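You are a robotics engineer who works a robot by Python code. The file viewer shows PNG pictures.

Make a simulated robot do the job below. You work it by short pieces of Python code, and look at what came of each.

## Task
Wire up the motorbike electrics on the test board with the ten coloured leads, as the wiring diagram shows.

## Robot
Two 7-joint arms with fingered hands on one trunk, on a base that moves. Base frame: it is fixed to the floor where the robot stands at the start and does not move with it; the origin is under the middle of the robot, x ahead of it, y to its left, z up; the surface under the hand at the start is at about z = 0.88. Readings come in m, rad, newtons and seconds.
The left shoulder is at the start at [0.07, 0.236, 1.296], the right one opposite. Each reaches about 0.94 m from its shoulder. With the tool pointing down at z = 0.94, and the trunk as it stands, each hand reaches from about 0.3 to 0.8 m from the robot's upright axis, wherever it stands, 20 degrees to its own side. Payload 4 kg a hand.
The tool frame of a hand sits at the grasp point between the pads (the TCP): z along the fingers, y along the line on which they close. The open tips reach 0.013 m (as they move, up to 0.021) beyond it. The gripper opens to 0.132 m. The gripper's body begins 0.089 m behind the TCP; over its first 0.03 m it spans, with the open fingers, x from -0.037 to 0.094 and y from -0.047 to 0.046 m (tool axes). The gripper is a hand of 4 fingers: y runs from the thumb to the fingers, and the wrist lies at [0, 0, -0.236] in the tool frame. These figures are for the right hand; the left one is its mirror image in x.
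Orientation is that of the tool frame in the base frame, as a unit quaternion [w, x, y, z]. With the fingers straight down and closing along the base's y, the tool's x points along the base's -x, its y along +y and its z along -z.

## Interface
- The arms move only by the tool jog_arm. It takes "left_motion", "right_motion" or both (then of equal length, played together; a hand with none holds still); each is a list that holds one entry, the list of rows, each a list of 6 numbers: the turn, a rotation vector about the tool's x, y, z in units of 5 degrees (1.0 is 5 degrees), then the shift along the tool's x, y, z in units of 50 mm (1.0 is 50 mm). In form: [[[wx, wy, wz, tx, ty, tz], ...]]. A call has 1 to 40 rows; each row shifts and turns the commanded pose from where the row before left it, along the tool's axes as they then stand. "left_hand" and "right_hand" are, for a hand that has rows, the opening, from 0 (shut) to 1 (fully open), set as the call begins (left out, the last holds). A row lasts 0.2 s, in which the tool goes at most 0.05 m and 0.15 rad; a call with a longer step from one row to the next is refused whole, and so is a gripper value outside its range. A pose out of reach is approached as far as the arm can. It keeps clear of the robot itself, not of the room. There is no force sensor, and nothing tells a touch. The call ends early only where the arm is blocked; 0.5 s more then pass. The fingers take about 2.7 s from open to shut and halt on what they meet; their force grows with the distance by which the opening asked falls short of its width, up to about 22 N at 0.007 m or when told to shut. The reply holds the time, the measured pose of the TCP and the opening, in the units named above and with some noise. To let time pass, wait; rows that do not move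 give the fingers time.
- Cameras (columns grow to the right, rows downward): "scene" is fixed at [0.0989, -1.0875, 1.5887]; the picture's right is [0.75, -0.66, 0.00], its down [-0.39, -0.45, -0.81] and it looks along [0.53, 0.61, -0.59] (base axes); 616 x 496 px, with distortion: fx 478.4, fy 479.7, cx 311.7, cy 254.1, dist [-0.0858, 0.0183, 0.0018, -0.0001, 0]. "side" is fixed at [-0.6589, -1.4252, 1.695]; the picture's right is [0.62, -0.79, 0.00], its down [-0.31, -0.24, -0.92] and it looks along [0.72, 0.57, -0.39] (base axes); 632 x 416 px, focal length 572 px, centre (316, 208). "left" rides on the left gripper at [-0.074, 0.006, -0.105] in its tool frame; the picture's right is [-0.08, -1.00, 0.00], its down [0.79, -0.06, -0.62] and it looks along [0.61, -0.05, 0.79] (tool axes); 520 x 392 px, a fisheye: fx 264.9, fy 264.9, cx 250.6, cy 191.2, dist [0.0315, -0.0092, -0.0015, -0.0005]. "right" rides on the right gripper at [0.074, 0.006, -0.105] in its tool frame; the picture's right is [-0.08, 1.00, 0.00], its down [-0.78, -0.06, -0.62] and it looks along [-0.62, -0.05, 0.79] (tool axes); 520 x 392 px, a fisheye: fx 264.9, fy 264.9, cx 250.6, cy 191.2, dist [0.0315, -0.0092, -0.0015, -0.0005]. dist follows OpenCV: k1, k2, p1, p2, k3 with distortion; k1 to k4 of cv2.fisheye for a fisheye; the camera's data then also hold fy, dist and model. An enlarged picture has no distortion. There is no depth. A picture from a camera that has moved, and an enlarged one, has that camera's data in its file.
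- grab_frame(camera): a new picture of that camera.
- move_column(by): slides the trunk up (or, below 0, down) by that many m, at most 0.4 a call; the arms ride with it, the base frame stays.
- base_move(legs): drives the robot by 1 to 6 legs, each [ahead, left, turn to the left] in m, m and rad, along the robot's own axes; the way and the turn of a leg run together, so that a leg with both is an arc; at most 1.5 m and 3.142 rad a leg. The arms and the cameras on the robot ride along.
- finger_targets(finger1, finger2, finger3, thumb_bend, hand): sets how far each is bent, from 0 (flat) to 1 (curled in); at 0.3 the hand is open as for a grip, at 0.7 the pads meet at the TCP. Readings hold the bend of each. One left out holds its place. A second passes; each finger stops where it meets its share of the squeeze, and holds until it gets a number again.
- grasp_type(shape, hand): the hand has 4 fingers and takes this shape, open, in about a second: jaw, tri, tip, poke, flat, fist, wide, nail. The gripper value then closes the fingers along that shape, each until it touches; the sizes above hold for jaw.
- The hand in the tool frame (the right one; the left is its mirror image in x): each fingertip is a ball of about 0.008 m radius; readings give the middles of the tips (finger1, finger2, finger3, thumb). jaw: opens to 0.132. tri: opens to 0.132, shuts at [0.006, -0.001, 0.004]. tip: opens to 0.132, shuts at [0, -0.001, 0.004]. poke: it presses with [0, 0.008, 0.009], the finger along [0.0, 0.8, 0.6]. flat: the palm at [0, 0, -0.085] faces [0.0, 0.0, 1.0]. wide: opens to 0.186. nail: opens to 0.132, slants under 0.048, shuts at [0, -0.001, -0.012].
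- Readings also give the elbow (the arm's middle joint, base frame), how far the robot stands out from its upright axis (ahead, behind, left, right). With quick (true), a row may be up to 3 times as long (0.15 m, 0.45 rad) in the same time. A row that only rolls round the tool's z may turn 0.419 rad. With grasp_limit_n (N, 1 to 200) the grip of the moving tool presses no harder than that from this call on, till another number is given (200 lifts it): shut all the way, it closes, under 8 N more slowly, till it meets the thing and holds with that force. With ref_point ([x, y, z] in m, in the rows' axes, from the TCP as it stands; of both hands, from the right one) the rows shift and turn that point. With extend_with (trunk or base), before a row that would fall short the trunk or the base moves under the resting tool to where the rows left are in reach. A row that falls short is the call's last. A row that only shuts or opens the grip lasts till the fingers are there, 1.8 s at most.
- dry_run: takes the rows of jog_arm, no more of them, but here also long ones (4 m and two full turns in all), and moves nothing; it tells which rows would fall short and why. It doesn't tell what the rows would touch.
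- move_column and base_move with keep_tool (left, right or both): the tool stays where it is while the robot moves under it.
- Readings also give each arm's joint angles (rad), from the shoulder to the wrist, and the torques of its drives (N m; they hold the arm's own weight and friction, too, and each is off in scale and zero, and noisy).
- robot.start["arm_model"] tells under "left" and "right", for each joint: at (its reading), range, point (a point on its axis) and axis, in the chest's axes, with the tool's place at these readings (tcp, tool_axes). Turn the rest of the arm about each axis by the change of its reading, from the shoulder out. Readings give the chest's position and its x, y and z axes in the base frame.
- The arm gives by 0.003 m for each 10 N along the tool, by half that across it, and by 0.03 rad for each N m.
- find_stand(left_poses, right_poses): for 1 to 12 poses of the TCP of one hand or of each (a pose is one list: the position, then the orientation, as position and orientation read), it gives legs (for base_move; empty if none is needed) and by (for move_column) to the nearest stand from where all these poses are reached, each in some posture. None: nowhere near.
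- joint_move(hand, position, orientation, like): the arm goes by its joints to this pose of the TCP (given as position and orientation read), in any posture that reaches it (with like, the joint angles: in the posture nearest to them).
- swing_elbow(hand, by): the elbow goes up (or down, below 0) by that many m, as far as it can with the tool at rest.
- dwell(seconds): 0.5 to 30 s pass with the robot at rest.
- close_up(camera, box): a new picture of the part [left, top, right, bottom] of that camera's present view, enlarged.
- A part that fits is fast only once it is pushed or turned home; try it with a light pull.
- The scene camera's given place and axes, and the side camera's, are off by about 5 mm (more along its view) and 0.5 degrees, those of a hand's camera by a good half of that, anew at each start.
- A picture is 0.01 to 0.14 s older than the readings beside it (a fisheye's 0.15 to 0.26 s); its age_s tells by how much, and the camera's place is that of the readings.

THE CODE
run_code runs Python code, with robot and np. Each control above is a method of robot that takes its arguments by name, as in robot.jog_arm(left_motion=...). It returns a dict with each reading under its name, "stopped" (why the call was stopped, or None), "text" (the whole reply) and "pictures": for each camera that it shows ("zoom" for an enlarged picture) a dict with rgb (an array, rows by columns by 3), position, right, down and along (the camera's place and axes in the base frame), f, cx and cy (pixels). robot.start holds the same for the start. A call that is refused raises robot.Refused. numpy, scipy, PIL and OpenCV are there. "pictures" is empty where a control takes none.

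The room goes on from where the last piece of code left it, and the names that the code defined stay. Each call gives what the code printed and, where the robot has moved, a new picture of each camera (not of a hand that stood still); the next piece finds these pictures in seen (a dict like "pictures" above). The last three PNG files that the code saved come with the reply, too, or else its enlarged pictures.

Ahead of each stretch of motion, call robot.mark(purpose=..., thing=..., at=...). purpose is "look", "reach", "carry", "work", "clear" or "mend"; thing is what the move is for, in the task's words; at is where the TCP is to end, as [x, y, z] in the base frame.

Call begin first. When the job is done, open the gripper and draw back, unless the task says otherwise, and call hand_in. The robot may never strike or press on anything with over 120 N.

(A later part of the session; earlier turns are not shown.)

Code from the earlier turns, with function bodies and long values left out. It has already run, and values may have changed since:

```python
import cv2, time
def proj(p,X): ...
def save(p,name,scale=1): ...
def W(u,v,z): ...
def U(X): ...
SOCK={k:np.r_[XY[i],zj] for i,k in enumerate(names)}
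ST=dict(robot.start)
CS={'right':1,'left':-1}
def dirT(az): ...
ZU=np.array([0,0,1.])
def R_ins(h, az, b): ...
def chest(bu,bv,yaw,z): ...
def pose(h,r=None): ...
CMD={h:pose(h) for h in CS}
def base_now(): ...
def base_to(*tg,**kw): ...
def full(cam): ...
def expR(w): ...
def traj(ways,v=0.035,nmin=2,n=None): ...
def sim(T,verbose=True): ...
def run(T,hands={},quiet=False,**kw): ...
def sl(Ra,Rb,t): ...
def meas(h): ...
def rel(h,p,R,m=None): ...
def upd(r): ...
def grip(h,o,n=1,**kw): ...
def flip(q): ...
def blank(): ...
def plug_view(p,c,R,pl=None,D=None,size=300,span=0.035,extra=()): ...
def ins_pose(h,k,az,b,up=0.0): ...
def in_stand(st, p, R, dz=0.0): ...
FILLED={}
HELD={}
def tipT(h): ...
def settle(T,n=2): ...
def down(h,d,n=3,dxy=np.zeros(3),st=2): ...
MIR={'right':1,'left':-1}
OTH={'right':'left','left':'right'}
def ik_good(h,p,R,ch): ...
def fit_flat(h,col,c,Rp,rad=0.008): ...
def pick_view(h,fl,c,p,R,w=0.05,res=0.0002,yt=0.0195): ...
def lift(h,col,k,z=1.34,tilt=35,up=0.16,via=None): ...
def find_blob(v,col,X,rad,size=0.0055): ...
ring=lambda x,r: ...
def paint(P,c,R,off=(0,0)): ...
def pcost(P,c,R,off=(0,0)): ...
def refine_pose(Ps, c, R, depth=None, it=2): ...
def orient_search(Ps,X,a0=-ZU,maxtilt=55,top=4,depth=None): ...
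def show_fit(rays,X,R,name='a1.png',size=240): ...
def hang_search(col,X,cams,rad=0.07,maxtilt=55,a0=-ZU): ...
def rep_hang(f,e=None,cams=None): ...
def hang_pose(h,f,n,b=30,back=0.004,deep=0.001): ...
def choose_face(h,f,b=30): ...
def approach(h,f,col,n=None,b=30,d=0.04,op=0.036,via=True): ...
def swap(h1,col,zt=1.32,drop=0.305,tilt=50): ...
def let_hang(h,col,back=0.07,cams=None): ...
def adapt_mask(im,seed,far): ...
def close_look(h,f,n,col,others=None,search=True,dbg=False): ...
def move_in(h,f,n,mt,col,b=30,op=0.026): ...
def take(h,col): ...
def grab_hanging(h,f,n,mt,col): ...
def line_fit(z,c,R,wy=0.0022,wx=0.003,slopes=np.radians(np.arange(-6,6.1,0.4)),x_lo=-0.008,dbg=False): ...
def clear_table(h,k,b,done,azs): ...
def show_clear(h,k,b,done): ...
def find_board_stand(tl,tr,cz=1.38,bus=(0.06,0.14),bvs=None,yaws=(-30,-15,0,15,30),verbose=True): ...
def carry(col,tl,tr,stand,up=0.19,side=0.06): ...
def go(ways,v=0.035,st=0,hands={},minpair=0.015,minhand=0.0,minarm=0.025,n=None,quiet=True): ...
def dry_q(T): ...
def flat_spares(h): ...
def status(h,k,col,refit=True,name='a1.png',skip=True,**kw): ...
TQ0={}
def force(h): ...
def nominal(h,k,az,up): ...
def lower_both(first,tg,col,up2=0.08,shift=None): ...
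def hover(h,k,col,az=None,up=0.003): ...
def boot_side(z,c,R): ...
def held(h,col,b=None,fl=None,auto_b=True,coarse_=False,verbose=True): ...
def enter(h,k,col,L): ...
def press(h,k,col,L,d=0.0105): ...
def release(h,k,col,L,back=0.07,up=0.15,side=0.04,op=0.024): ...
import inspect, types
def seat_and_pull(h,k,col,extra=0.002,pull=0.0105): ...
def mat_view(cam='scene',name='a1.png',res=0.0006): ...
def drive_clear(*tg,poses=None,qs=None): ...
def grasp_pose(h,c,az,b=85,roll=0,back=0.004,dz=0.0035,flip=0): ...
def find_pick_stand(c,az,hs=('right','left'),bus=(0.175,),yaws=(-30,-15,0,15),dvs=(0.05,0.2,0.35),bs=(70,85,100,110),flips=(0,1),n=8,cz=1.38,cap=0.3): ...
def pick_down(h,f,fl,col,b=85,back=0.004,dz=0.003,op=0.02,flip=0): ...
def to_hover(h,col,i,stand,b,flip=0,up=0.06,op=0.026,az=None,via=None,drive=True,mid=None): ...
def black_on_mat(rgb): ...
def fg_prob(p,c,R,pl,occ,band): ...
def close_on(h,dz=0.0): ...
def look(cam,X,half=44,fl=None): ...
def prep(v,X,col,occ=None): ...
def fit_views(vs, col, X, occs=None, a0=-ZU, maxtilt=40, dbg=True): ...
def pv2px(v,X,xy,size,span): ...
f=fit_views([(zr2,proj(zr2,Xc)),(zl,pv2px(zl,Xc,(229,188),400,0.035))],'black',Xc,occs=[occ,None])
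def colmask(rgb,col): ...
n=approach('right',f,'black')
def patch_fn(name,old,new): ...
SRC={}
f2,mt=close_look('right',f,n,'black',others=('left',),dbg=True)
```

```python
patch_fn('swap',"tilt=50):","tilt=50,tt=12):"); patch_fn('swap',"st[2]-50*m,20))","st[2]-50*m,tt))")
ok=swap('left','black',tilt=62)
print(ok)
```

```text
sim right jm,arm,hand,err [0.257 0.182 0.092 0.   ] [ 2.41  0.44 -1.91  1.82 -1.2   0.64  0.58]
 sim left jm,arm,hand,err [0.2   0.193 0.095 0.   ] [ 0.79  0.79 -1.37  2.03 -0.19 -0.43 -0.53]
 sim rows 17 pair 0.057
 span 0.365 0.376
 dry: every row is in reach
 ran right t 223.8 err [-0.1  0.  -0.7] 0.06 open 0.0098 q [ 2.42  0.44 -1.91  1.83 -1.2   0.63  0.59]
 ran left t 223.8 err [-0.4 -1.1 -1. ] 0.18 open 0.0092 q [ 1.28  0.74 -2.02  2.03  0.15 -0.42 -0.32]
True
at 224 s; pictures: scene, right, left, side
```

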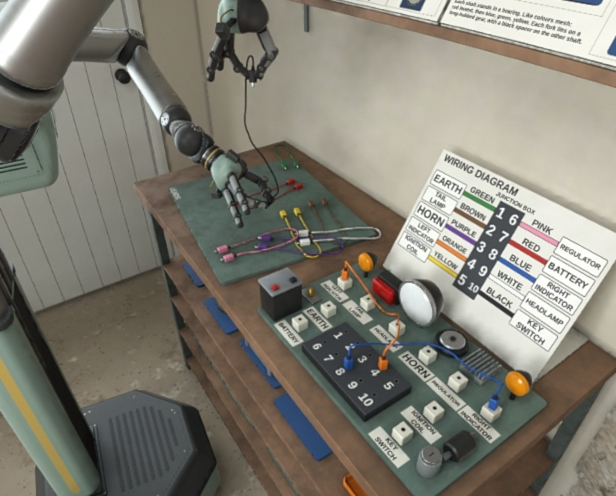

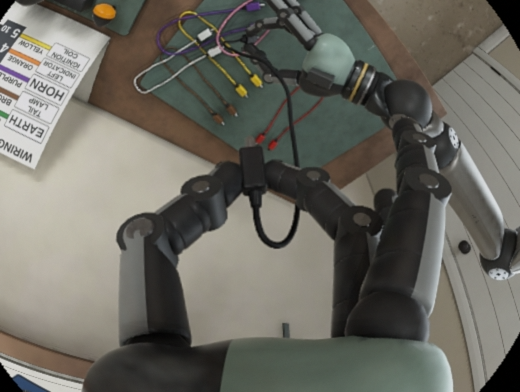

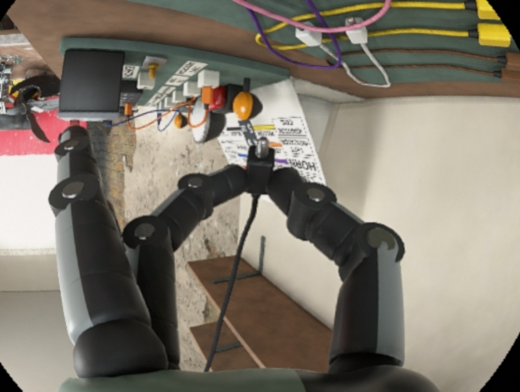

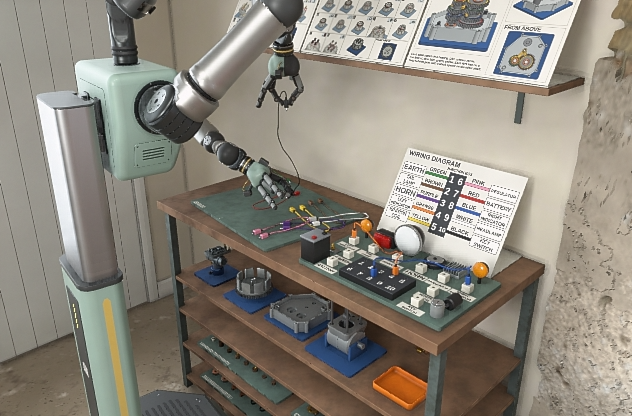

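```python
fs,fd=full('scene'),full('side')
def cable_pts(zs,col,X0,cams=('scene','side'),rad=0.06):
    out=[]; V=[look(c,X0,90) for c in cams]; Ms=[cv2.GaussianBlur(colmask(v['rgb'],col),(0,0),1.5) for v in V]
    for zz in zs:
        g=np.mgrid[-rad:rad:0.001,-rad:rad:0.001].reshape(2,-1).T; P=np.c_[g+X0[:2],np.full(len(g),zz)]; s=1
        for v,m in zip(V,Ms): uv=proj(v,P).astype(np.float32); s=s*cv2.remap(m,uv[:,:1],uv[:,1:],cv2.INTER_LINEAR)[:,0]
        out.append((np.round(U(P[np.argmax(s)]),3),round(float(s.max()),2)))
    return out,V
o,V=cable_pts([1.27,1.22,1.18,1.14,1.10],'black',CMD['right'][0]-ZU*0.13)
for x in o: print(x)
print(U(CMD['right'][0]),U(CMD['left'][0]))
save(np.hstack([cv2.resize(x['rgb'],(int(x['rgb'].shape[1]*480/x['rgb'].shape[0]),480)) for x in V]),'a1.png')
```

```text
(array([ 0.666, -0.171,  1.27 ]), 0.38)
(array([ 0.653, -0.181,  1.22 ]), 0.38)
(array([ 0.652, -0.198,  1.18 ]), 0.37)
(array([ 0.671, -0.214,  1.14 ]), 0.39)
(array([ 0.616, -0.187,  1.1  ]), 0.95)
[ 0.6633 -0.2099  1.32  ] [ 0.6856 -0.1898  1.015 ]
at 225 s; pictures: a1.png
```

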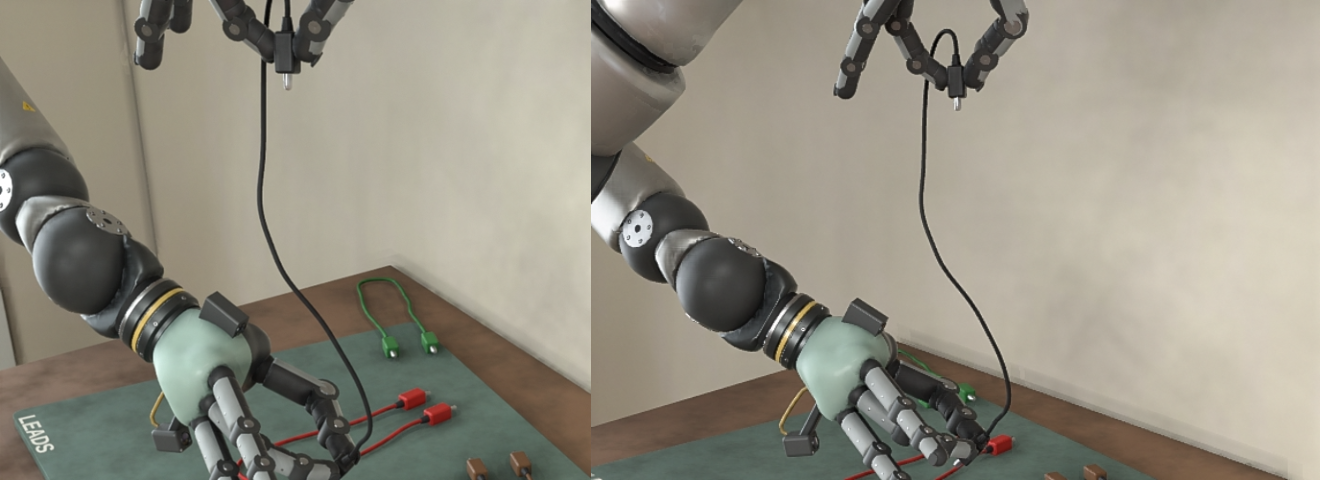

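```python
def let_hang(h,col,back=0.085,op=0.05,dw=2.5):
    st=base_now(); p,R=CMD[h]; az=st[2]+55*MIR[h]; X=p-ZU*0.03
    robot.mark(purpose='reach',thing=col+' lead, hanging plug',at=[float(x) for x in X])
    T=traj({h:[(p-dirT(az)*back-ZU*0.012,R_ins(h,az,32))]},v=0.025)
    if not dry_q(T): return None
    grip(h,op/0.132); run(T,quiet=True); upd(robot.dwell(seconds=dw)); return X
X=let_hang('left','black')
fA=hang_search('black',W(0.665,-0.18,0.985),['scene','side','left','right'],rad=0.05)
```

```text
grip left t 226.5 open 0.0509 [0.03, 0.55, 0.04, 0.54] [0.0, 0.0335, 0.0049] [0.0002, -0.0349, 0.003]
 cands [(2763, 11, 60), (2777, 11, 60), (2777, 11, 61), (2784, 11, 60)]
 hang [ 0.6677 -0.1733  0.9749] ['scene', 'side', 'left', 'right'] [0.76, 0.43, 0.66, 0.66] tilt 11.0 toward -162 n az 60.5
at 231 s; pictures: scene, left, side, a1.png
```

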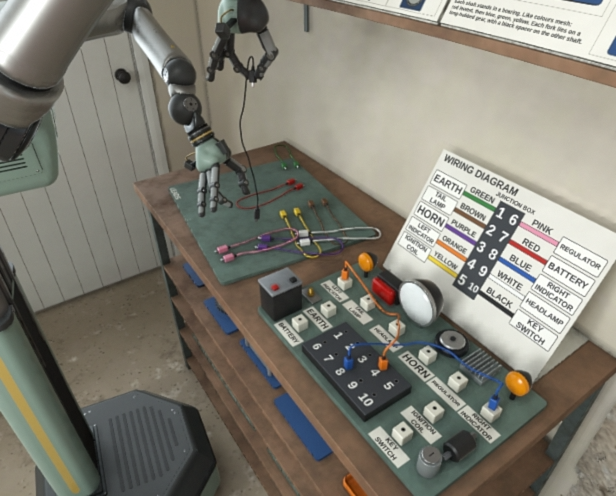

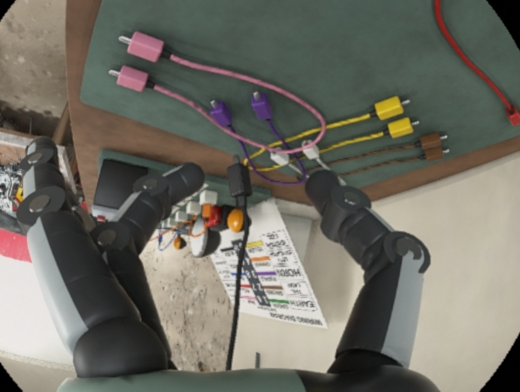

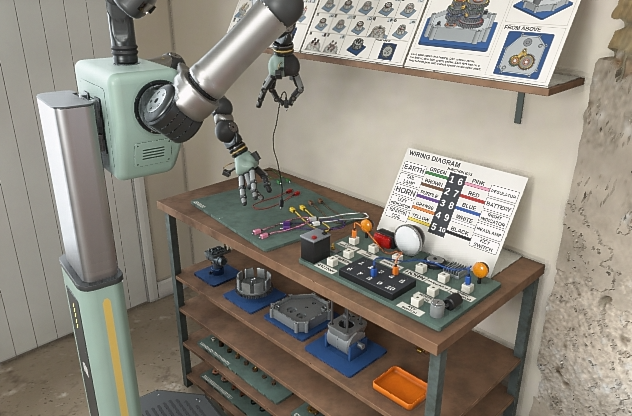

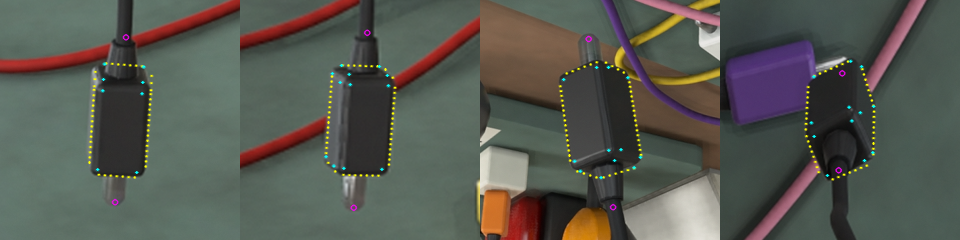

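```python
n=approach('left',fA,'black')
f2,mt=close_look('left',fA,n,'black')
```

```text
faces [(np.float64(0.3494374121884525), -120, np.float64(0.51), np.float64(0.137), np.float64(0.085)), (np.float64(0.10431902418795269), -31, np.float64(0.4), np.float64(0.022), np.float64(0.084))]
 sim left jm,arm,hand,err [0.383 0.139 0.083 0.   ] [ 1.43  0.42 -1.79  1.3  -1.03  0.59 -0.97]
 sim rows 14 pair 0.121
 dry: every row is in reach
 ran left t 234.1 err [-0.4 -0.8  0.9] 0.38 open 0.0359 q [ 1.62  0.39 -2.15  1.4  -0.63  0.71 -0.72]
 hang [ 0.6675 -0.1744  0.9738] ['left', 'scene', 'side', 'right'] [178.  169.8 170.4 171.4] tilt 12.5 toward -155 n az 60.7
 depth 171.1 sd 0.9
at 234 s; pictures: scene, left, side, a1.png
```

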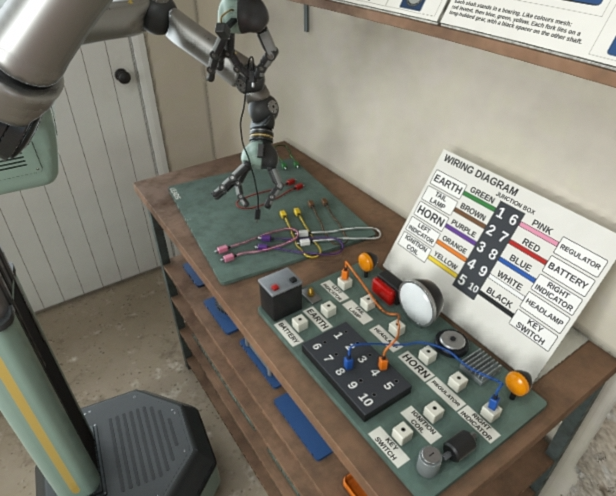

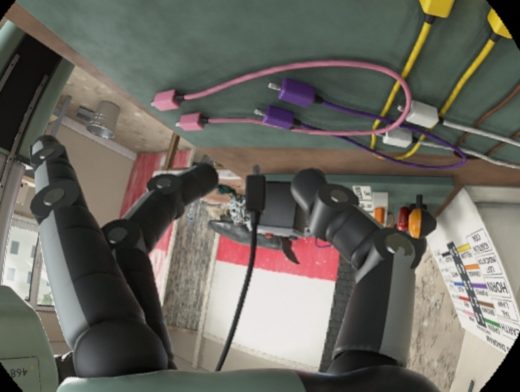

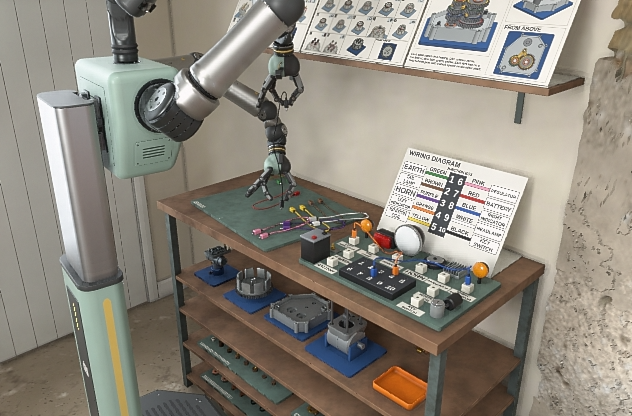

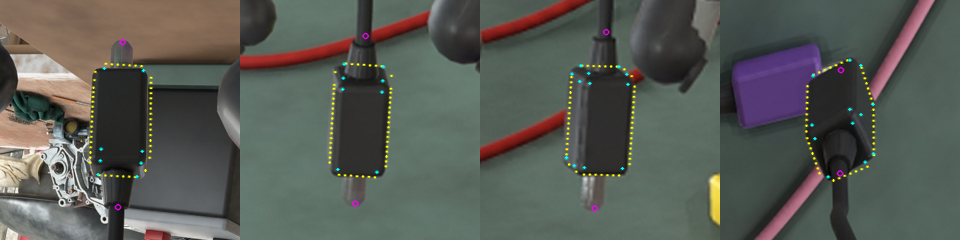

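```python
pin=move_in('left',f2,n,mt,'black')
```

```text
dry: every row is in reach
 ran left t 235.8 err [ 0.1 -0.4 -2. ] 0.39 open 0.0268 q [ 1.58  0.36 -2.1   1.42 -0.61  0.67 -0.67]
 hang [ 0.6686 -0.1765  0.9755] ['left', 'scene', 'side', 'right'] [125.8 134.3 134.7 133.8] tilt 11.5 toward -156 n az 61.1
 depth 133.6 sd 0.9
 pinch in plug axes [-0.9  0.4  2.1] by last look [-2.7 -1.5  0.6]
at 236 s; pictures: scene, left, side, a1.png
```

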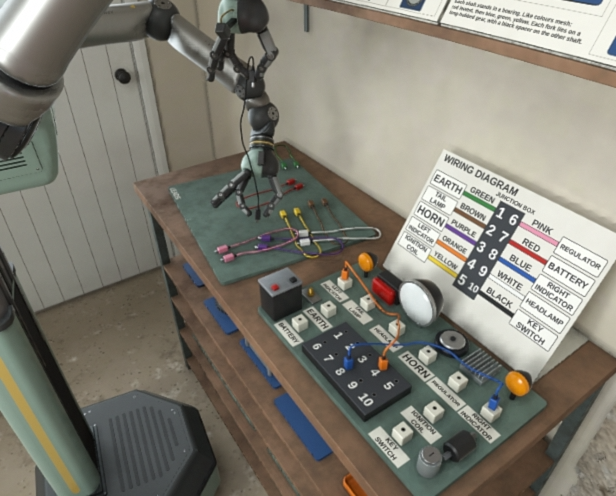

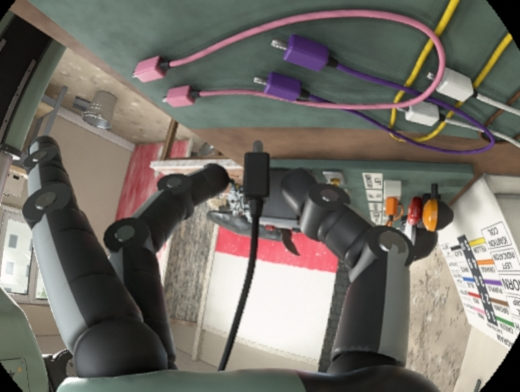

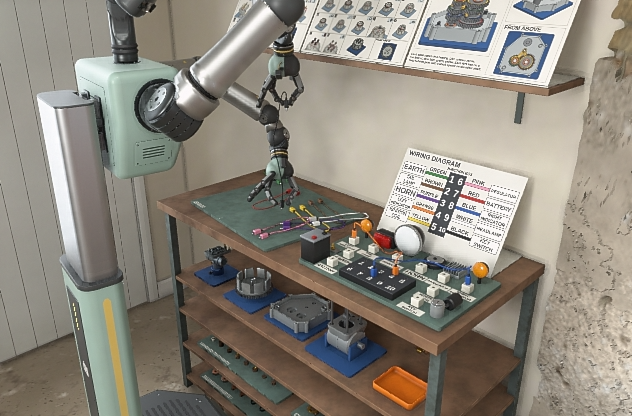

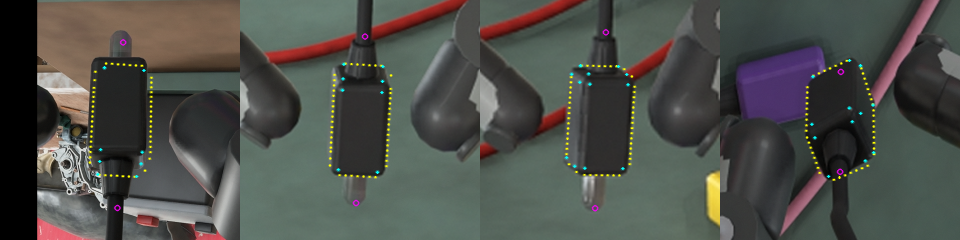

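```python
pm,Rm=meas('left'); HELD['left']['c']=(f2['c']-pm)@Rm; HELD['left']['c'][1]=-0.001
r=grip('left',0.0); z,f=held('left','black'); save(plug_view(z,f['c'],f['R'],size=360,span=0.026),'a2.png')
for k in ('10','KEY'):
    for h in CS: show_clear(h,k,30,list(FILLED))
```

```text
grip left t 237.5 open 0.0115 [0.12, 0.69, 0.12, 0.66] [0.0002, 0.0109, 0.0039] [-0.0002, -0.0128, 0.0017]
 held left b 31.0 side -1.4 pinch [-1.7 -0.5  1.1] tip [-10.7  -1.1  24.6] dd 0.1 q [3.1, 3.1, 4.2] 0.7 0.7
right 10
  az    -50  -40  -30  -20  -10    0   10   20   30   40   50   60   70   80   90
  stat    8    8    8    8    8    8    9   19   19   19   19   19   19   19   19
  plug   15    8    4    5   11   13   13   20   30   41   43   39   36   33   30
  cabl   -4   -6   -1    6   -2   -7    3   14   27   39   49   46   42   39   36
  view   18   18   18   18   18   18   18   18   18   18   18   18   18   18   18
left 10
  az    -90  -80  -70  -60  -50  -40  -30  -20  -10    0   10   20   30   40   50
  stat   19   19   19   19   19   19   19   19   19   14   12   14   13   12    8
  plug    9    6    7   11   17   17   14   14   17   22   28   33   37   41   43
  cabl   -5   -5   -1    7   12    7    6    6   11   19   27   36   43   48   49
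  view   13   17   18   18   18   18   18   18   18   18   18   18   18   18   18
right KEY
  az    -50  -40  -30  -20  -10    0   10   20   30   40   50   60   70   80   90
  stat    8    8    8    8    8    8   12   13   14   16   18   19   21   23   23
  plug   12    6   14   14   18   31   37   44   57   73   90   99   99   95   93
  cabl   19   12   21   15   20   34   40   48   61   77   95   99   99   96   94
  view   20   20   21   21   22   23   22   22   21   20   20   21   19   16   15
left KEY
  az    -90  -80  -70  -60  -50  -40  -30  -20  -10    0   10   20   30   40   50
  stat   23   23   23   22   22   22   21   19   16   14   13   12   10    5   -2
  plug   30   39   55   62   61   62   66   71   78   85   92   94   77   62   51
  cabl    6   22   43   60   60   61   65   71   79   87   96   99   82   67   55
  view   23   22   22   21   20   20   21   22   22   23   22   21   21   20   20
at 238 s; pictures: scene, left, side, a2.png
```

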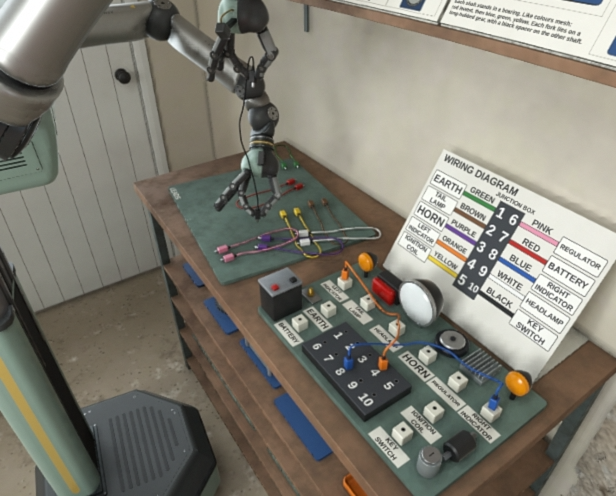

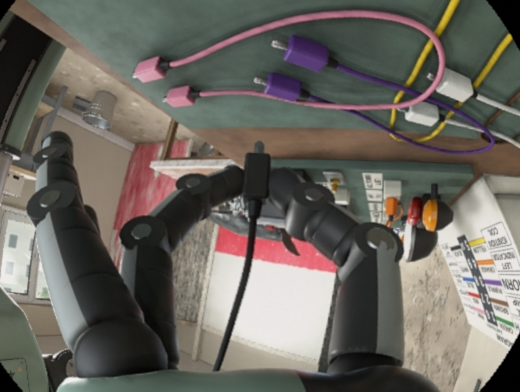

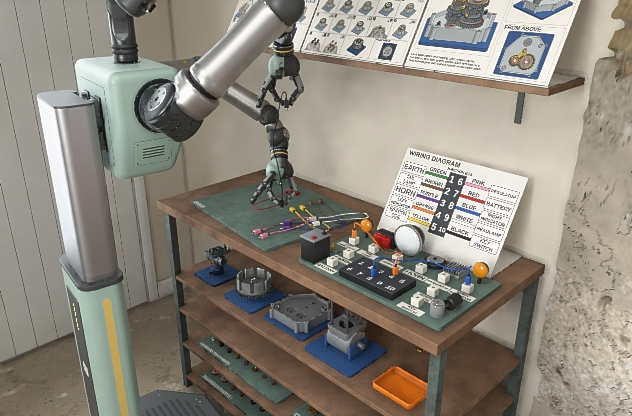

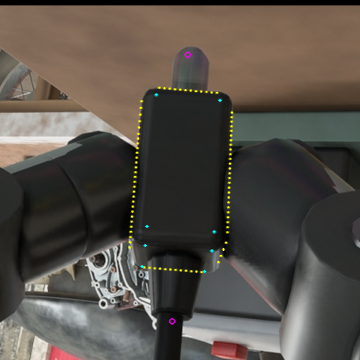

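```python
show_clear('right','KEY',30,list(FILLED)+['10'])
def board_stands(tl,tr,cz=1.38,bus=(0.06,0.13),yaws=(-30,-15,0,15),dvs=(-0.1,0,0.1,0.2),n=6):
    vm=(U(SOCK[tl[0]])[1]+U(SOCK[tr[0]])[1])/2; res=[]
    for bu in bus:
        for yaw_ in yaws:
            for dv in dvs:
                bv=vm-np.tan(np.radians(yaw_))*(0.66-bu)+dv; ch_=chest(bu,bv,yaw_,cz); ms=[]; q4=[]
                for h,(k,az) in (('left',tl),('right',tr)):
                    for up in (0.0,0.17):
                        m,q=ik_good(h,*ins_pose(h,k,az,HELD[h]['b'] if h in HELD else 31,up),ch_); ms.append(m)
                        if m<0: break
                        if up==0: q4.append(round(float(q[3]),2))
                    if ms[-1]<0: break
                if min(ms)>0: res.append((round(float(min(min(ms),0.33)-0.002*abs(yaw_)+0.1*(bv+0.6)-0.15*max(0,1.3-min(q4))),3),round(float(min(ms)),2),q4,(bu,round(float(bv),2),yaw_)))
    res.sort(key=lambda t:-t[0])
    for r in res[:n]: print(r)
    return res[0][3]
TL=('10',-40); TR=('KEY',30); stand=board_stands(TL,TR); blank()
```

```text
right KEY
  az    -50  -40  -30  -20  -10    0   10   20   30   40   50   60   70   80   90
  stat    8    8    8    8    8    8   12   13   14   16   18   19   21   23   23
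  plug   12    3   -1    2   10    9   12   21   33   45   52   55   58   61   62
  cabl  -10  -10   -3    5   -4   -7    5   19   32   45   58   61   64   67   69
  view   20   20   21   21   22   23   22   22   21   20   20   21   19   16   15
(0.336, 0.34, [1.47, 1.96], (0.06, -0.54, 0))
(0.326, 0.33, [1.71, 1.97], (0.06, -0.64, 0))
(0.316, 0.36, [1.86, 1.88], (0.06, -0.74, 0))
(0.312, 0.35, [1.54, 1.71], (0.06, -0.48, -15))
(0.309, 0.33, [1.75, 1.96], (0.13, -0.5, -15))
(0.306, 0.36, [1.93, 1.71], (0.06, -0.84, 0))
at 238 s; pictures: none, as the robot has not moved
```

```python
def carry(col,tl,tr,stand,up=0.19,side=0.06,first='left',sep=0.25,du=0.0):
    tg={'left':ins_pose('left',tl[0],tl[1],HELD['left']['b'],up),'right':ins_pose('right',tr[0],tr[1],HELD['right']['b'],up)}
    n=np.linalg.norm(tg['left'][0]-tg['right'][0]); o=OTH[first]
    if n<sep:
        e=-dirT(stand[2]+90)*MIR[o]; s=0
        while np.linalg.norm(tg[o][0]+e*s-tg[first][0])<sep: s+=0.005
        tg[o]=(tg[o][0]+e*s,tg[o][1]); SH['v']=e*s
    else: SH['v']=np.zeros(3)
    tg={h:in_stand(stand,tg[h][0]+W(du,0,0),tg[h][1]) for h in CS}; st=base_now()
    T=traj({h:[((CMD[h][0]+tg[h][0])/2-dirT(st[2]+90)*MIR[h]*side,sl(CMD[h][1],tg[h][1],0.5)),tg[h]] for h in CS},v=0.035); rep,pair=sim(T)
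    span=max(np.linalg.norm(a[0]-b[0]) for a,b in zip(T['left'],T['right'])); print(' span',round(span,3))
    if not(dry_q(T) and pair>0.015 and span<0.365 and min(rep[h][2] for h in CS)>0.01 and min(rep[h][1] for h in CS)>0.03): return False
    robot.mark(purpose='carry',thing=col+' lead',at=[float(x) for x in SOCK[(tl if first=='left' else tr)[0]]+ZU*0.017]); run(T)
    b=base_now(); legs=[(min(b[0],stand[0])-0.0,(b[1]+stand[1])/2,(b[2]+stand[2])/2),stand] if b[0]-stand[0]>0.05 else [stand]
    if not drive_clear(*legs): return False
    base_to(*legs); return True
SH={}
ok=carry('black',TL,TR,(0.06,-0.57,0),du=0.0); print(ok,SH)
```

```text
sim right jm,arm,hand,err [0.165 0.184 0.139 0.   ] [ 1.68  1.46 -1.61  2.   -1.1   0.02  0.04]
 sim left jm,arm,hand,err [0.363 0.143 0.087 0.   ] [ 1.76  0.14 -1.72  1.77 -1.09 -0.27  0.92]
 sim rows 15 pair 0.054
 span 0.336
 ran right t 241.7 err [0.5 1.6 0.4] 0.28 open 0.0097 q [ 2.16  1.44 -2.14  2.03 -1.03  0.04  0.07]
 ran left t 241.7 err [-1.5 -0.1 -0.5] 0.24 open 0.0111 q [ 1.8   0.14 -1.75  1.8  -1.06 -0.26  0.94]
 drive clearance 0.138 max base u 0.176
base [ 0.057 -0.567 -0.299] None t 245.9
True {'v': array([-0.0208, -0.1687, -0.    ])}
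at 246 s; pictures: scene, right, left, side
```

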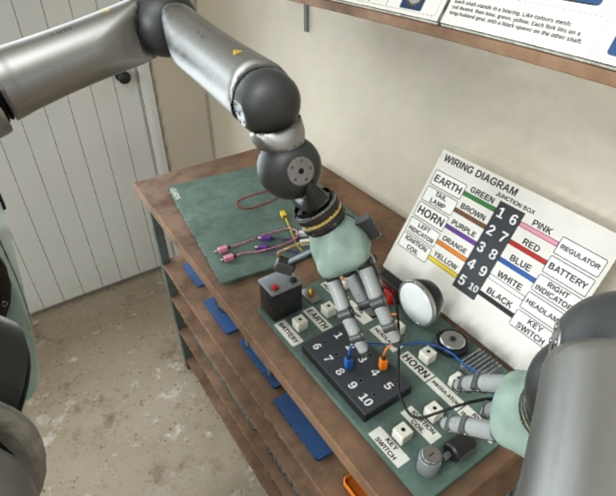

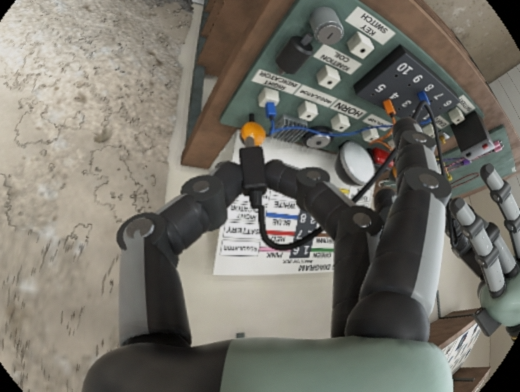

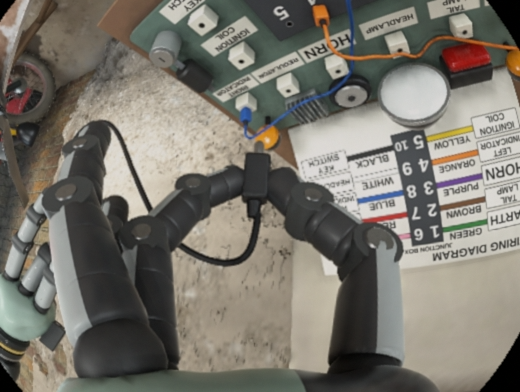

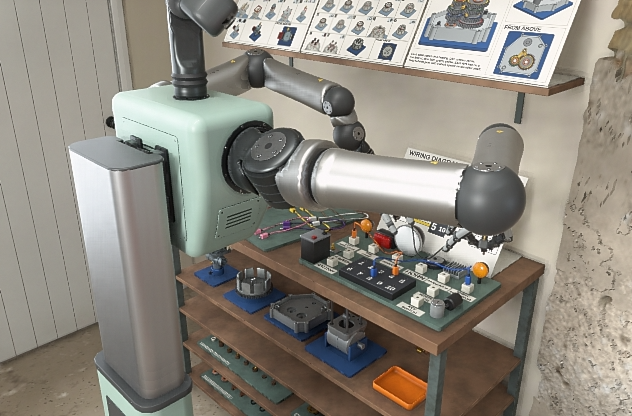

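```python
ims=[]
for h in CS:
    z,f=held(h,'black'); ims.append(plug_view(z,f['c'],f['R'],size=360,span=0.026))
save(np.hstack(ims),'a2.png')
TG={'left':TL,'right':TR}
r=lower_both('left',TG,'black',up2=0.12,shift=W(-0.09,-0.15,0))
L=status('left','10','black',skip=False)
```

```text
held right b 33.0 side -2.7 pinch [-2.5 -0.3 -0.3] tip [13.  -2.4 24. ] dd -1.2 q [4.0, 3.6, 4.0] 0.7 2.6
 held left b 34.4 side -1.3 pinch [-2.  -0.6  1.8] tip [-11.5  -0.9  24.5] dd 0.7 q [1.9, 2.6, 3.4] 0.7 1.3
 sim left jm,arm,hand,err [0.42  0.204 0.038 0.   ] [ 1.21  0.2  -1.61  1.63 -0.9  -0.7   0.43]
 sim right jm,arm,hand,err [0.232 0.339 0.158 0.   ] [ 1.19  1.7  -1.43  2.28 -0.78 -0.12 -0.03]
 sim rows 10 pair 0.051
 ran left t 251.0 err [0.1 0.7 1.3] 0.33 open 0.1033 q [ 1.51  0.1  -1.98  1.67 -0.72 -0.53  0.72]
 ran right t 251.0 err [-1.1 -1.2 -0.6] 0.22 open 0.1049 q [ 2.03  1.74 -2.18  2.29 -0.92 -0.16 -0.06]
 held left b 31.3 side -2.1 pinch [-1.7 -0.8  0.9] tip [-11.1  -1.   24.4] dd -0.9 q [1.9, 3.3, 3.0] 0.8 0.6
  10: fwd 1.0 lat 1.1 up 24.2 tilt f2.9 l2.3 holes 8 F 0.0
at 251 s; pictures: scene, right, left, side, a2.png, a1.png
```

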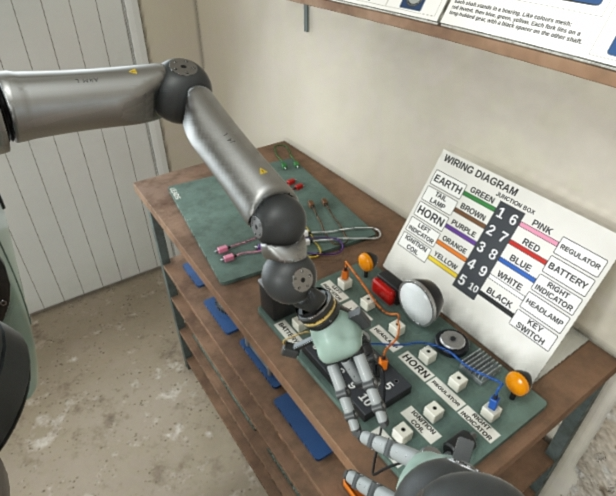

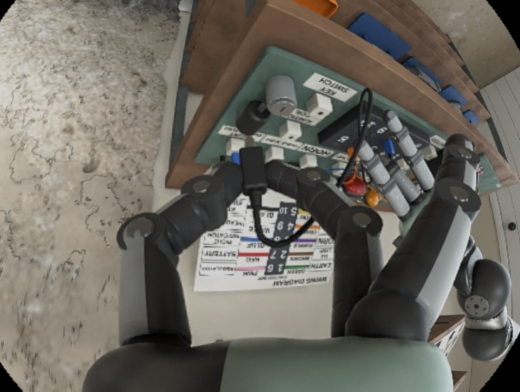

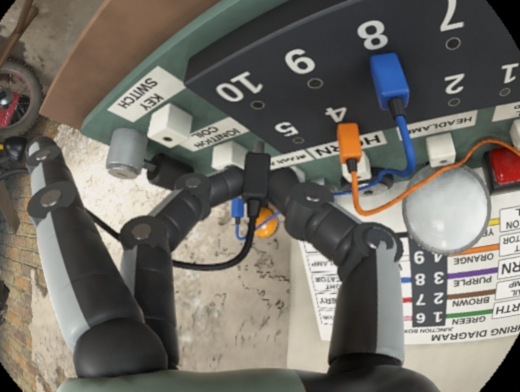

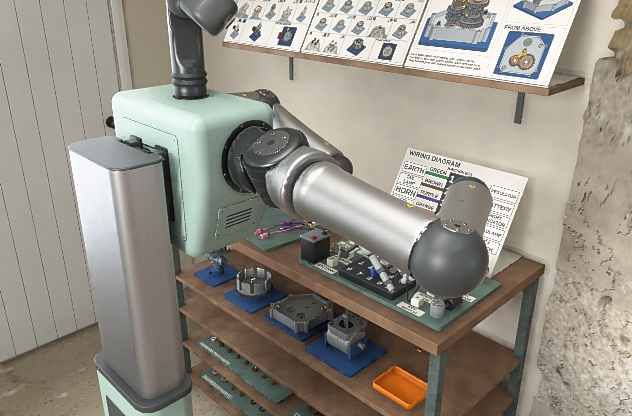

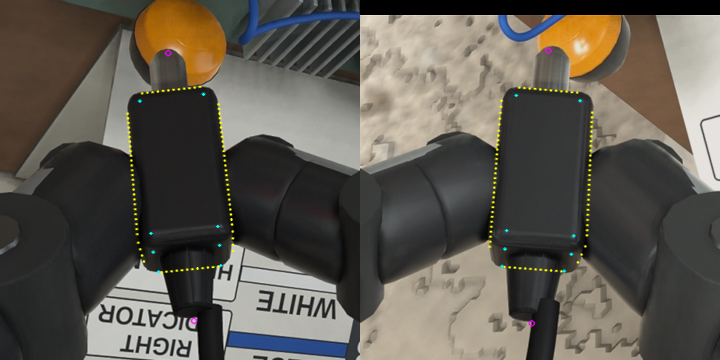

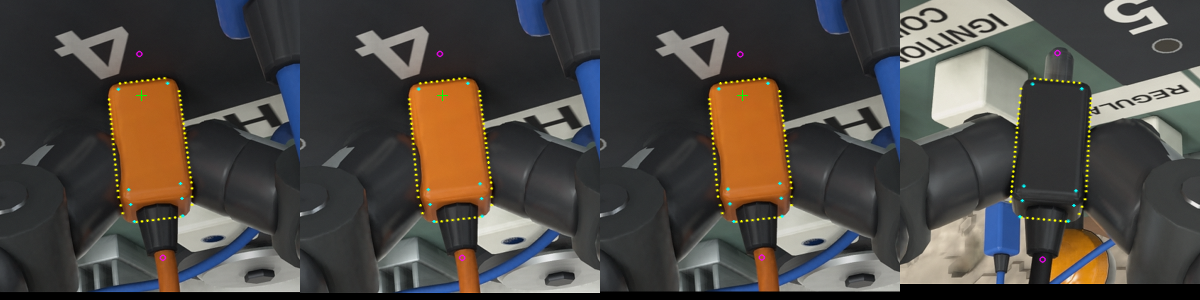

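```python
EH={h:[] for h in CS}
def note_err(h,L): EH[h].append(L['p']-CMD[h][0])
def align(h,k,up,L,az=None):
    H=HELD[h]; a=L['R']@H['R'][:,0]; w=np.cross(a,-ZU); R=expR(w/max(np.linalg.norm(w),1e-9)*np.arcsin(min(1,np.linalg.norm(w))))@L['R']
    if az is not None: zz=U(R[:,2]); R=expR(ZU*(np.radians(az)-np.arctan2(zz[1],zz[0])))@R
    p=SOCK[k]+ZU*up-R@tipT(h); e=np.average(EH[h],axis=0,weights=1.3**np.arange(len(EH[h]))) if EH[h] else L['p']-CMD[h][0]
    return p-e,R@L['R'].T@CMD[h][1]
def KW(col): return dict(auto_b=False) if col=='black' else {}
def hover(h,k,col,L,az=None,up=0.003,refit=True):
    TQ0.pop(h,None); EH[h]=[]; note_err(h,L); tg=align(h,k,up,L,az)
    if go({h:[tg]},v=0.012,st=2,minhand=-0.004) is None: return None
    TQ0[h]=np.array(ST[h+'_joint torques']); L=status(h,k,col,skip=False,refit=refit,**KW(col)); note_err(h,L); print('  errs',np.round(U(np.array(EH[h]))*1000,1).tolist()); return L
def enter(h,k,col,L,refit=True):
    robot.mark(purpose='work',thing=f'{col} plug into socket {k}',at=[float(x) for x in L['p']-ZU*(0.009+L['up']/1000)])
    us=[u for u in (0.0015,-0.0003,-0.003,-0.0055) if u<L['up']/1000-0.0005]
    run(settle({h:[align(h,k,u,L) for u in us]}),quiet=True); return status(h,k,col,refit=refit,**KW(col))
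def press(h,k,col,L,d=0.010,refit=True):
    down(h,d,n=4); return status(h,k,col,refit=refit,**KW(col))
def seat_and_pull(h,k,col,extra=0.002,pull=0.0105,refit=True):
    if extra>0: down(h,extra,n=1,st=0)
    F=force(h); print('  pressed',round(F,1))
    down(h,-pull,n=3); return status(h,k,col,refit=refit,**KW(col))
L=status('left','10','black',skip=False,auto_b=False)
L=hover('left','10','black',L)
```

```text
held left b 31.3 side -2.1 pinch [-1.7 -0.8  0.8] tip [-11.1  -1.1  24.3] dd -0.1 q [2.2, 3.5, 3.9] 0.8 0.6
  10: fwd 0.9 lat 1.1 up 24.2 tilt f2.9 l2.4 holes 8 F 0.0
 held left b 31.3 side -2.4 pinch [-2.2 -0.8  1.7] tip [-10.6  -1.2  25.2] dd 1.1 q [3.1, 2.9, 2.8] 0.7 0.6
  10: fwd 0.5 lat -1.0 up 2.3 tilt f-0.0 l0.0 holes 7 F 0.0
  errs [[-0.5, 1.1, 0.4], [-1.5, 0.5, 0.1]]
at 252 s; pictures: scene, left, side, a1.png
```

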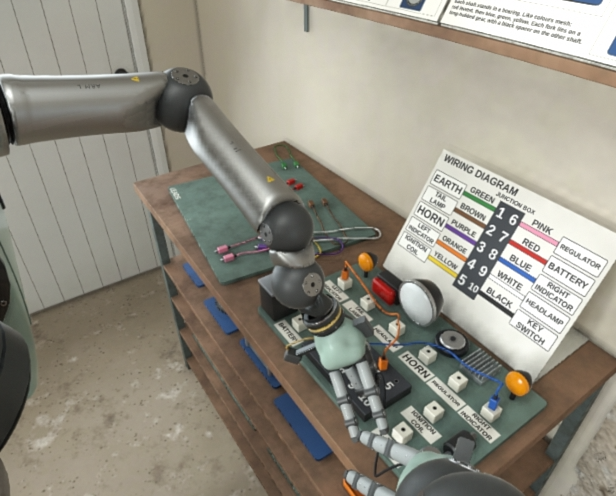

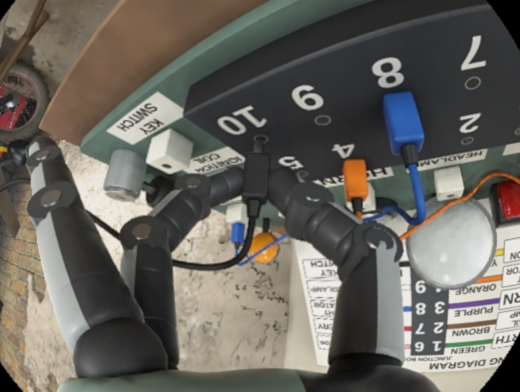

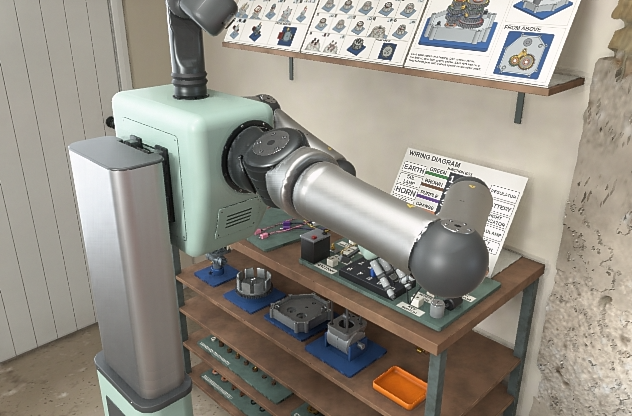

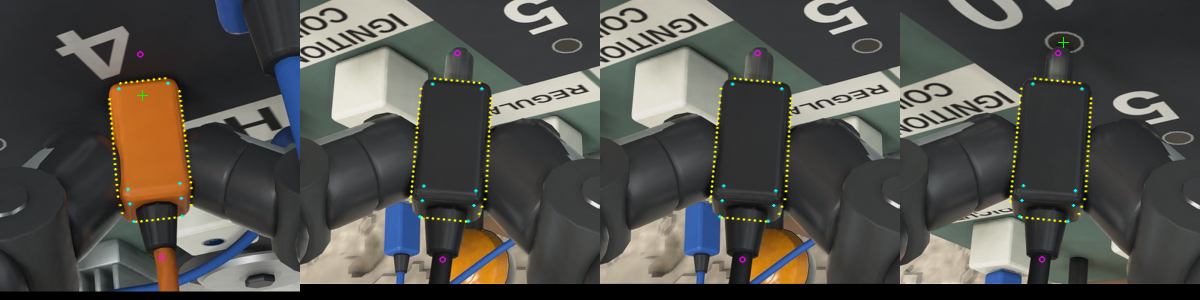

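```python
HELD['left']['c']=HELD['left']['c']+np.array([-0.00025,0,-0.00045])
L=enter('left','10','black',L)
```

```text
held left b 31.3 side -2.3 pinch [-1.2 -0.9  1. ] tip [-10.7  -1.   24. ] dd -0.6 q [2.6, 2.5, 2.7] 0.7 0.7
  10: fwd 0.1 lat -0.5 up -2.9 tilt f0.2 l-0.0 holes 5 F 4.7
at 254 s; pictures: scene, left, side, a1.png
```

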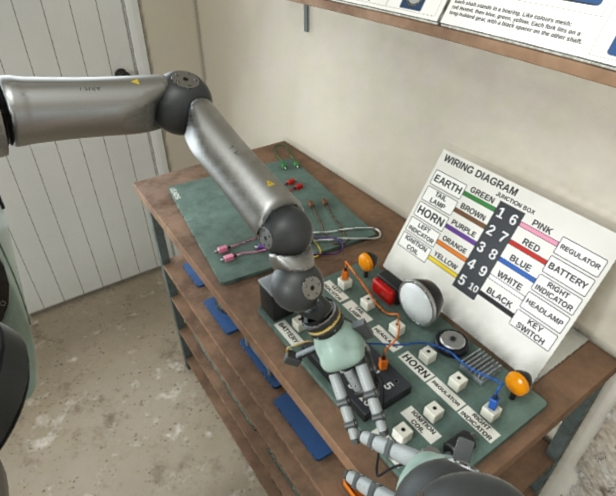

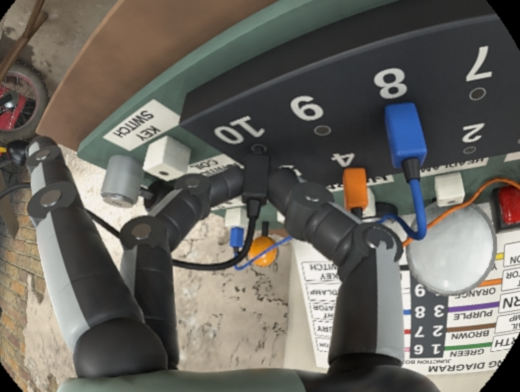

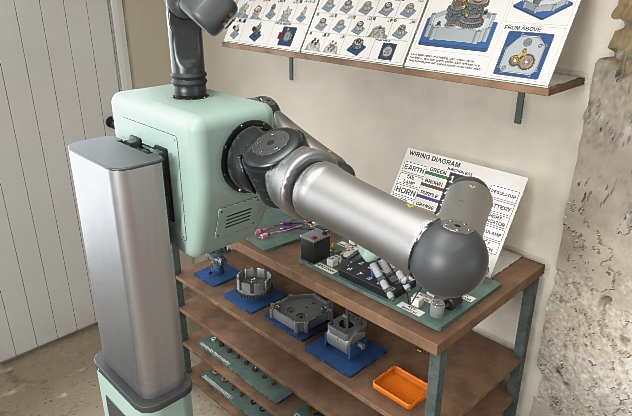

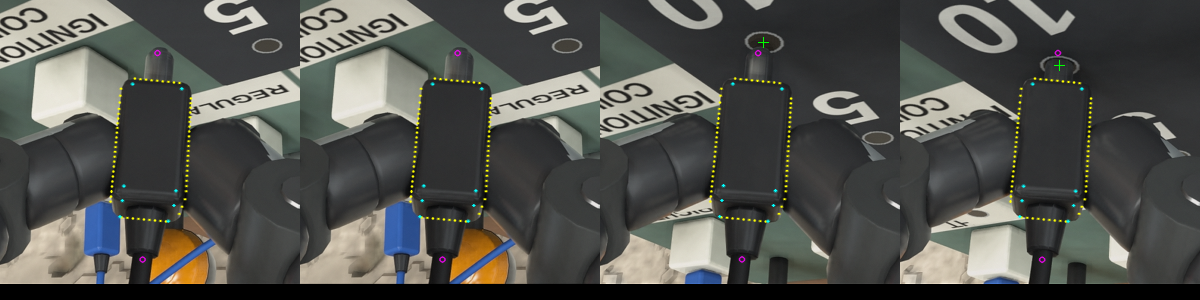

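```python
L=press('left','10','black',L)
if L['up']<-8.3: L=seat_and_pull('left','10','black')
```

```text
held left b 31.3 side -0.8 pinch [-4.5 -0.9  6.7] tip [-7.5 -0.5 29.8] dd 6.6 q [2.0, 3.2, 2.3] 0.7 0.6
  10: fwd 7.0 lat -0.2 up -13.3 tilt f0.5 l-1.5 holes 6 F 11.1
  pressed 13.5
 held left b 31.3 side -0.7 pinch [-5.9 -0.9  7.2] tip [-7.9 -0.4 31.2] dd 1.0 q [2.1, 3.9, 1.9] 0.7 0.6
  10: fwd 6.7 lat -0.3 up -13.5 tilt f0.0 l-1.7 holes 6 F -1.9
at 256 s; pictures: scene, left, side, a1.png
```

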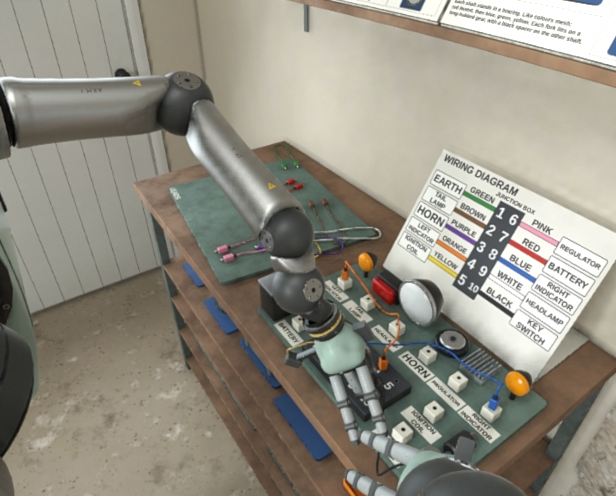

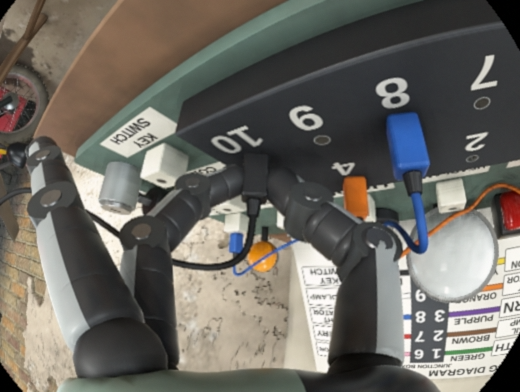

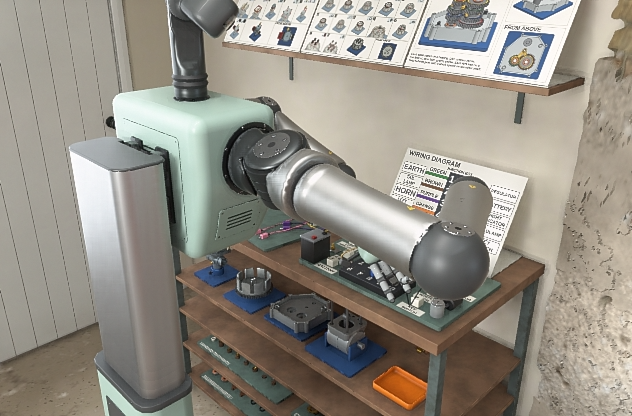

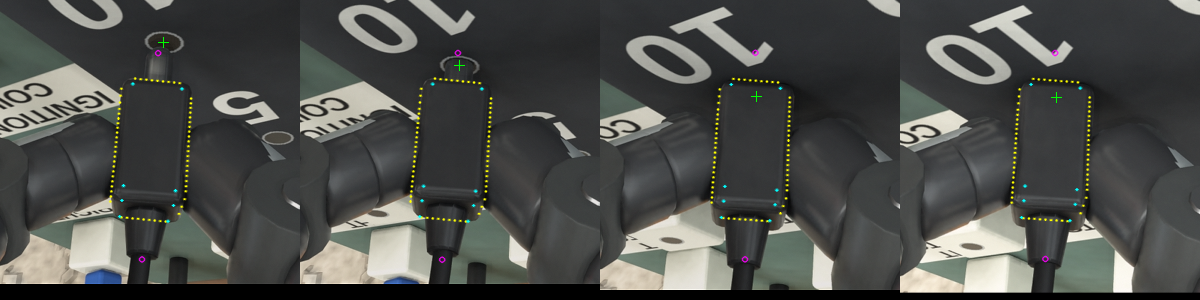

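```python
patch_fn('status',"""    print(f"  {k}: fwd""","""    vw=tip-L['corr'](L['fl'])['position']; L['up0']=L['up']-L['fwd']*vw[2]/(vw@hz)
    print(f"  {k}: up0 {L['up0']:.1f} fwd""")
def release_and_next(h,k,col,L,TG,back=0.07,up=0.15,side=0.05,op=0.024,up2=0.022,first=(0.02,0.024),lift2=0.03):
    # let go, draw back; meanwhile the other hand comes over its socket
    p,R=CMD[h]; hz=L['hz']; end=p-hz*back+ZU*up-dirT(base_now()[2]+90)*MIR[h]*side; o=OTH[h]
    robot.mark(purpose='clear',thing=f'{col} plug in socket {k}',at=[float(x) for x in end])
    grip(h,op/0.132); FILLED[k]=col; HELD.pop(h,None); TQ0.pop(h,None)
    r=go({h:[(p-hz*first[0]+ZU*first[1],R),(end,R)]},v=0.028,st=0,minhand=-0.004,minpair=0.005)
    if r is None: return None
    robot.mark(purpose='carry',thing=f'{col} plug to socket {TG[o][0]}',at=[float(x) for x in SOCK[TG[o][0]]+ZU*0.017])
    tg=rel(o,*nominal(o,*TG[o],up2),pose(o)); po=CMD[o][0]
    w=[(tg[0]+ZU*lift2+(po-tg[0])*[0.15,0.15,0],tg[1])] if np.linalg.norm((po-tg[0])[:2])>0.03 else []
    r=go({o:w+[tg]},v=0.03,st=2,quiet=False)
    return None if r is None else status(o,TG[o][0],col,skip=False,**KW(col))
HELD['right']['b']=32.0
L2=release_and_next('left','10','black',L,TG,side=0.07)
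```

```text
grip left t 257.4 open 0.0252 [0.01, 0.62, 0.01, 0.63] [0.0003, 0.021, 0.0051] [0.0005, -0.0221, 0.0039]
 sim right jm,arm,hand,err [0.245 0.204 0.038 0.   ] [ 1.01  1.09 -1.38  2.02 -0.79 -0.48  0.09]
 sim rows 12 pair 0.09
 ran right t 262.3 err [ 0.3 -1.7 -1.1] 0.27 open 0.1047 q [ 1.61  1.03 -2.15  2.06 -0.52 -0.41  0.25]
 held right b 32.0 side -2.7 pinch [-3.7 -0.4  1.3] tip [12.  -2.5 26.1] dd 1.9 q [4.6, 3.3, 5.0] 0.5 0.6
  KEY: up0 22.4 fwd 3.6 lat -2.0 up 20.2 tilt f0.2 l-2.8 holes 7 F 0.0
at 262 s; pictures: scene, right, left, side, a1.png
```

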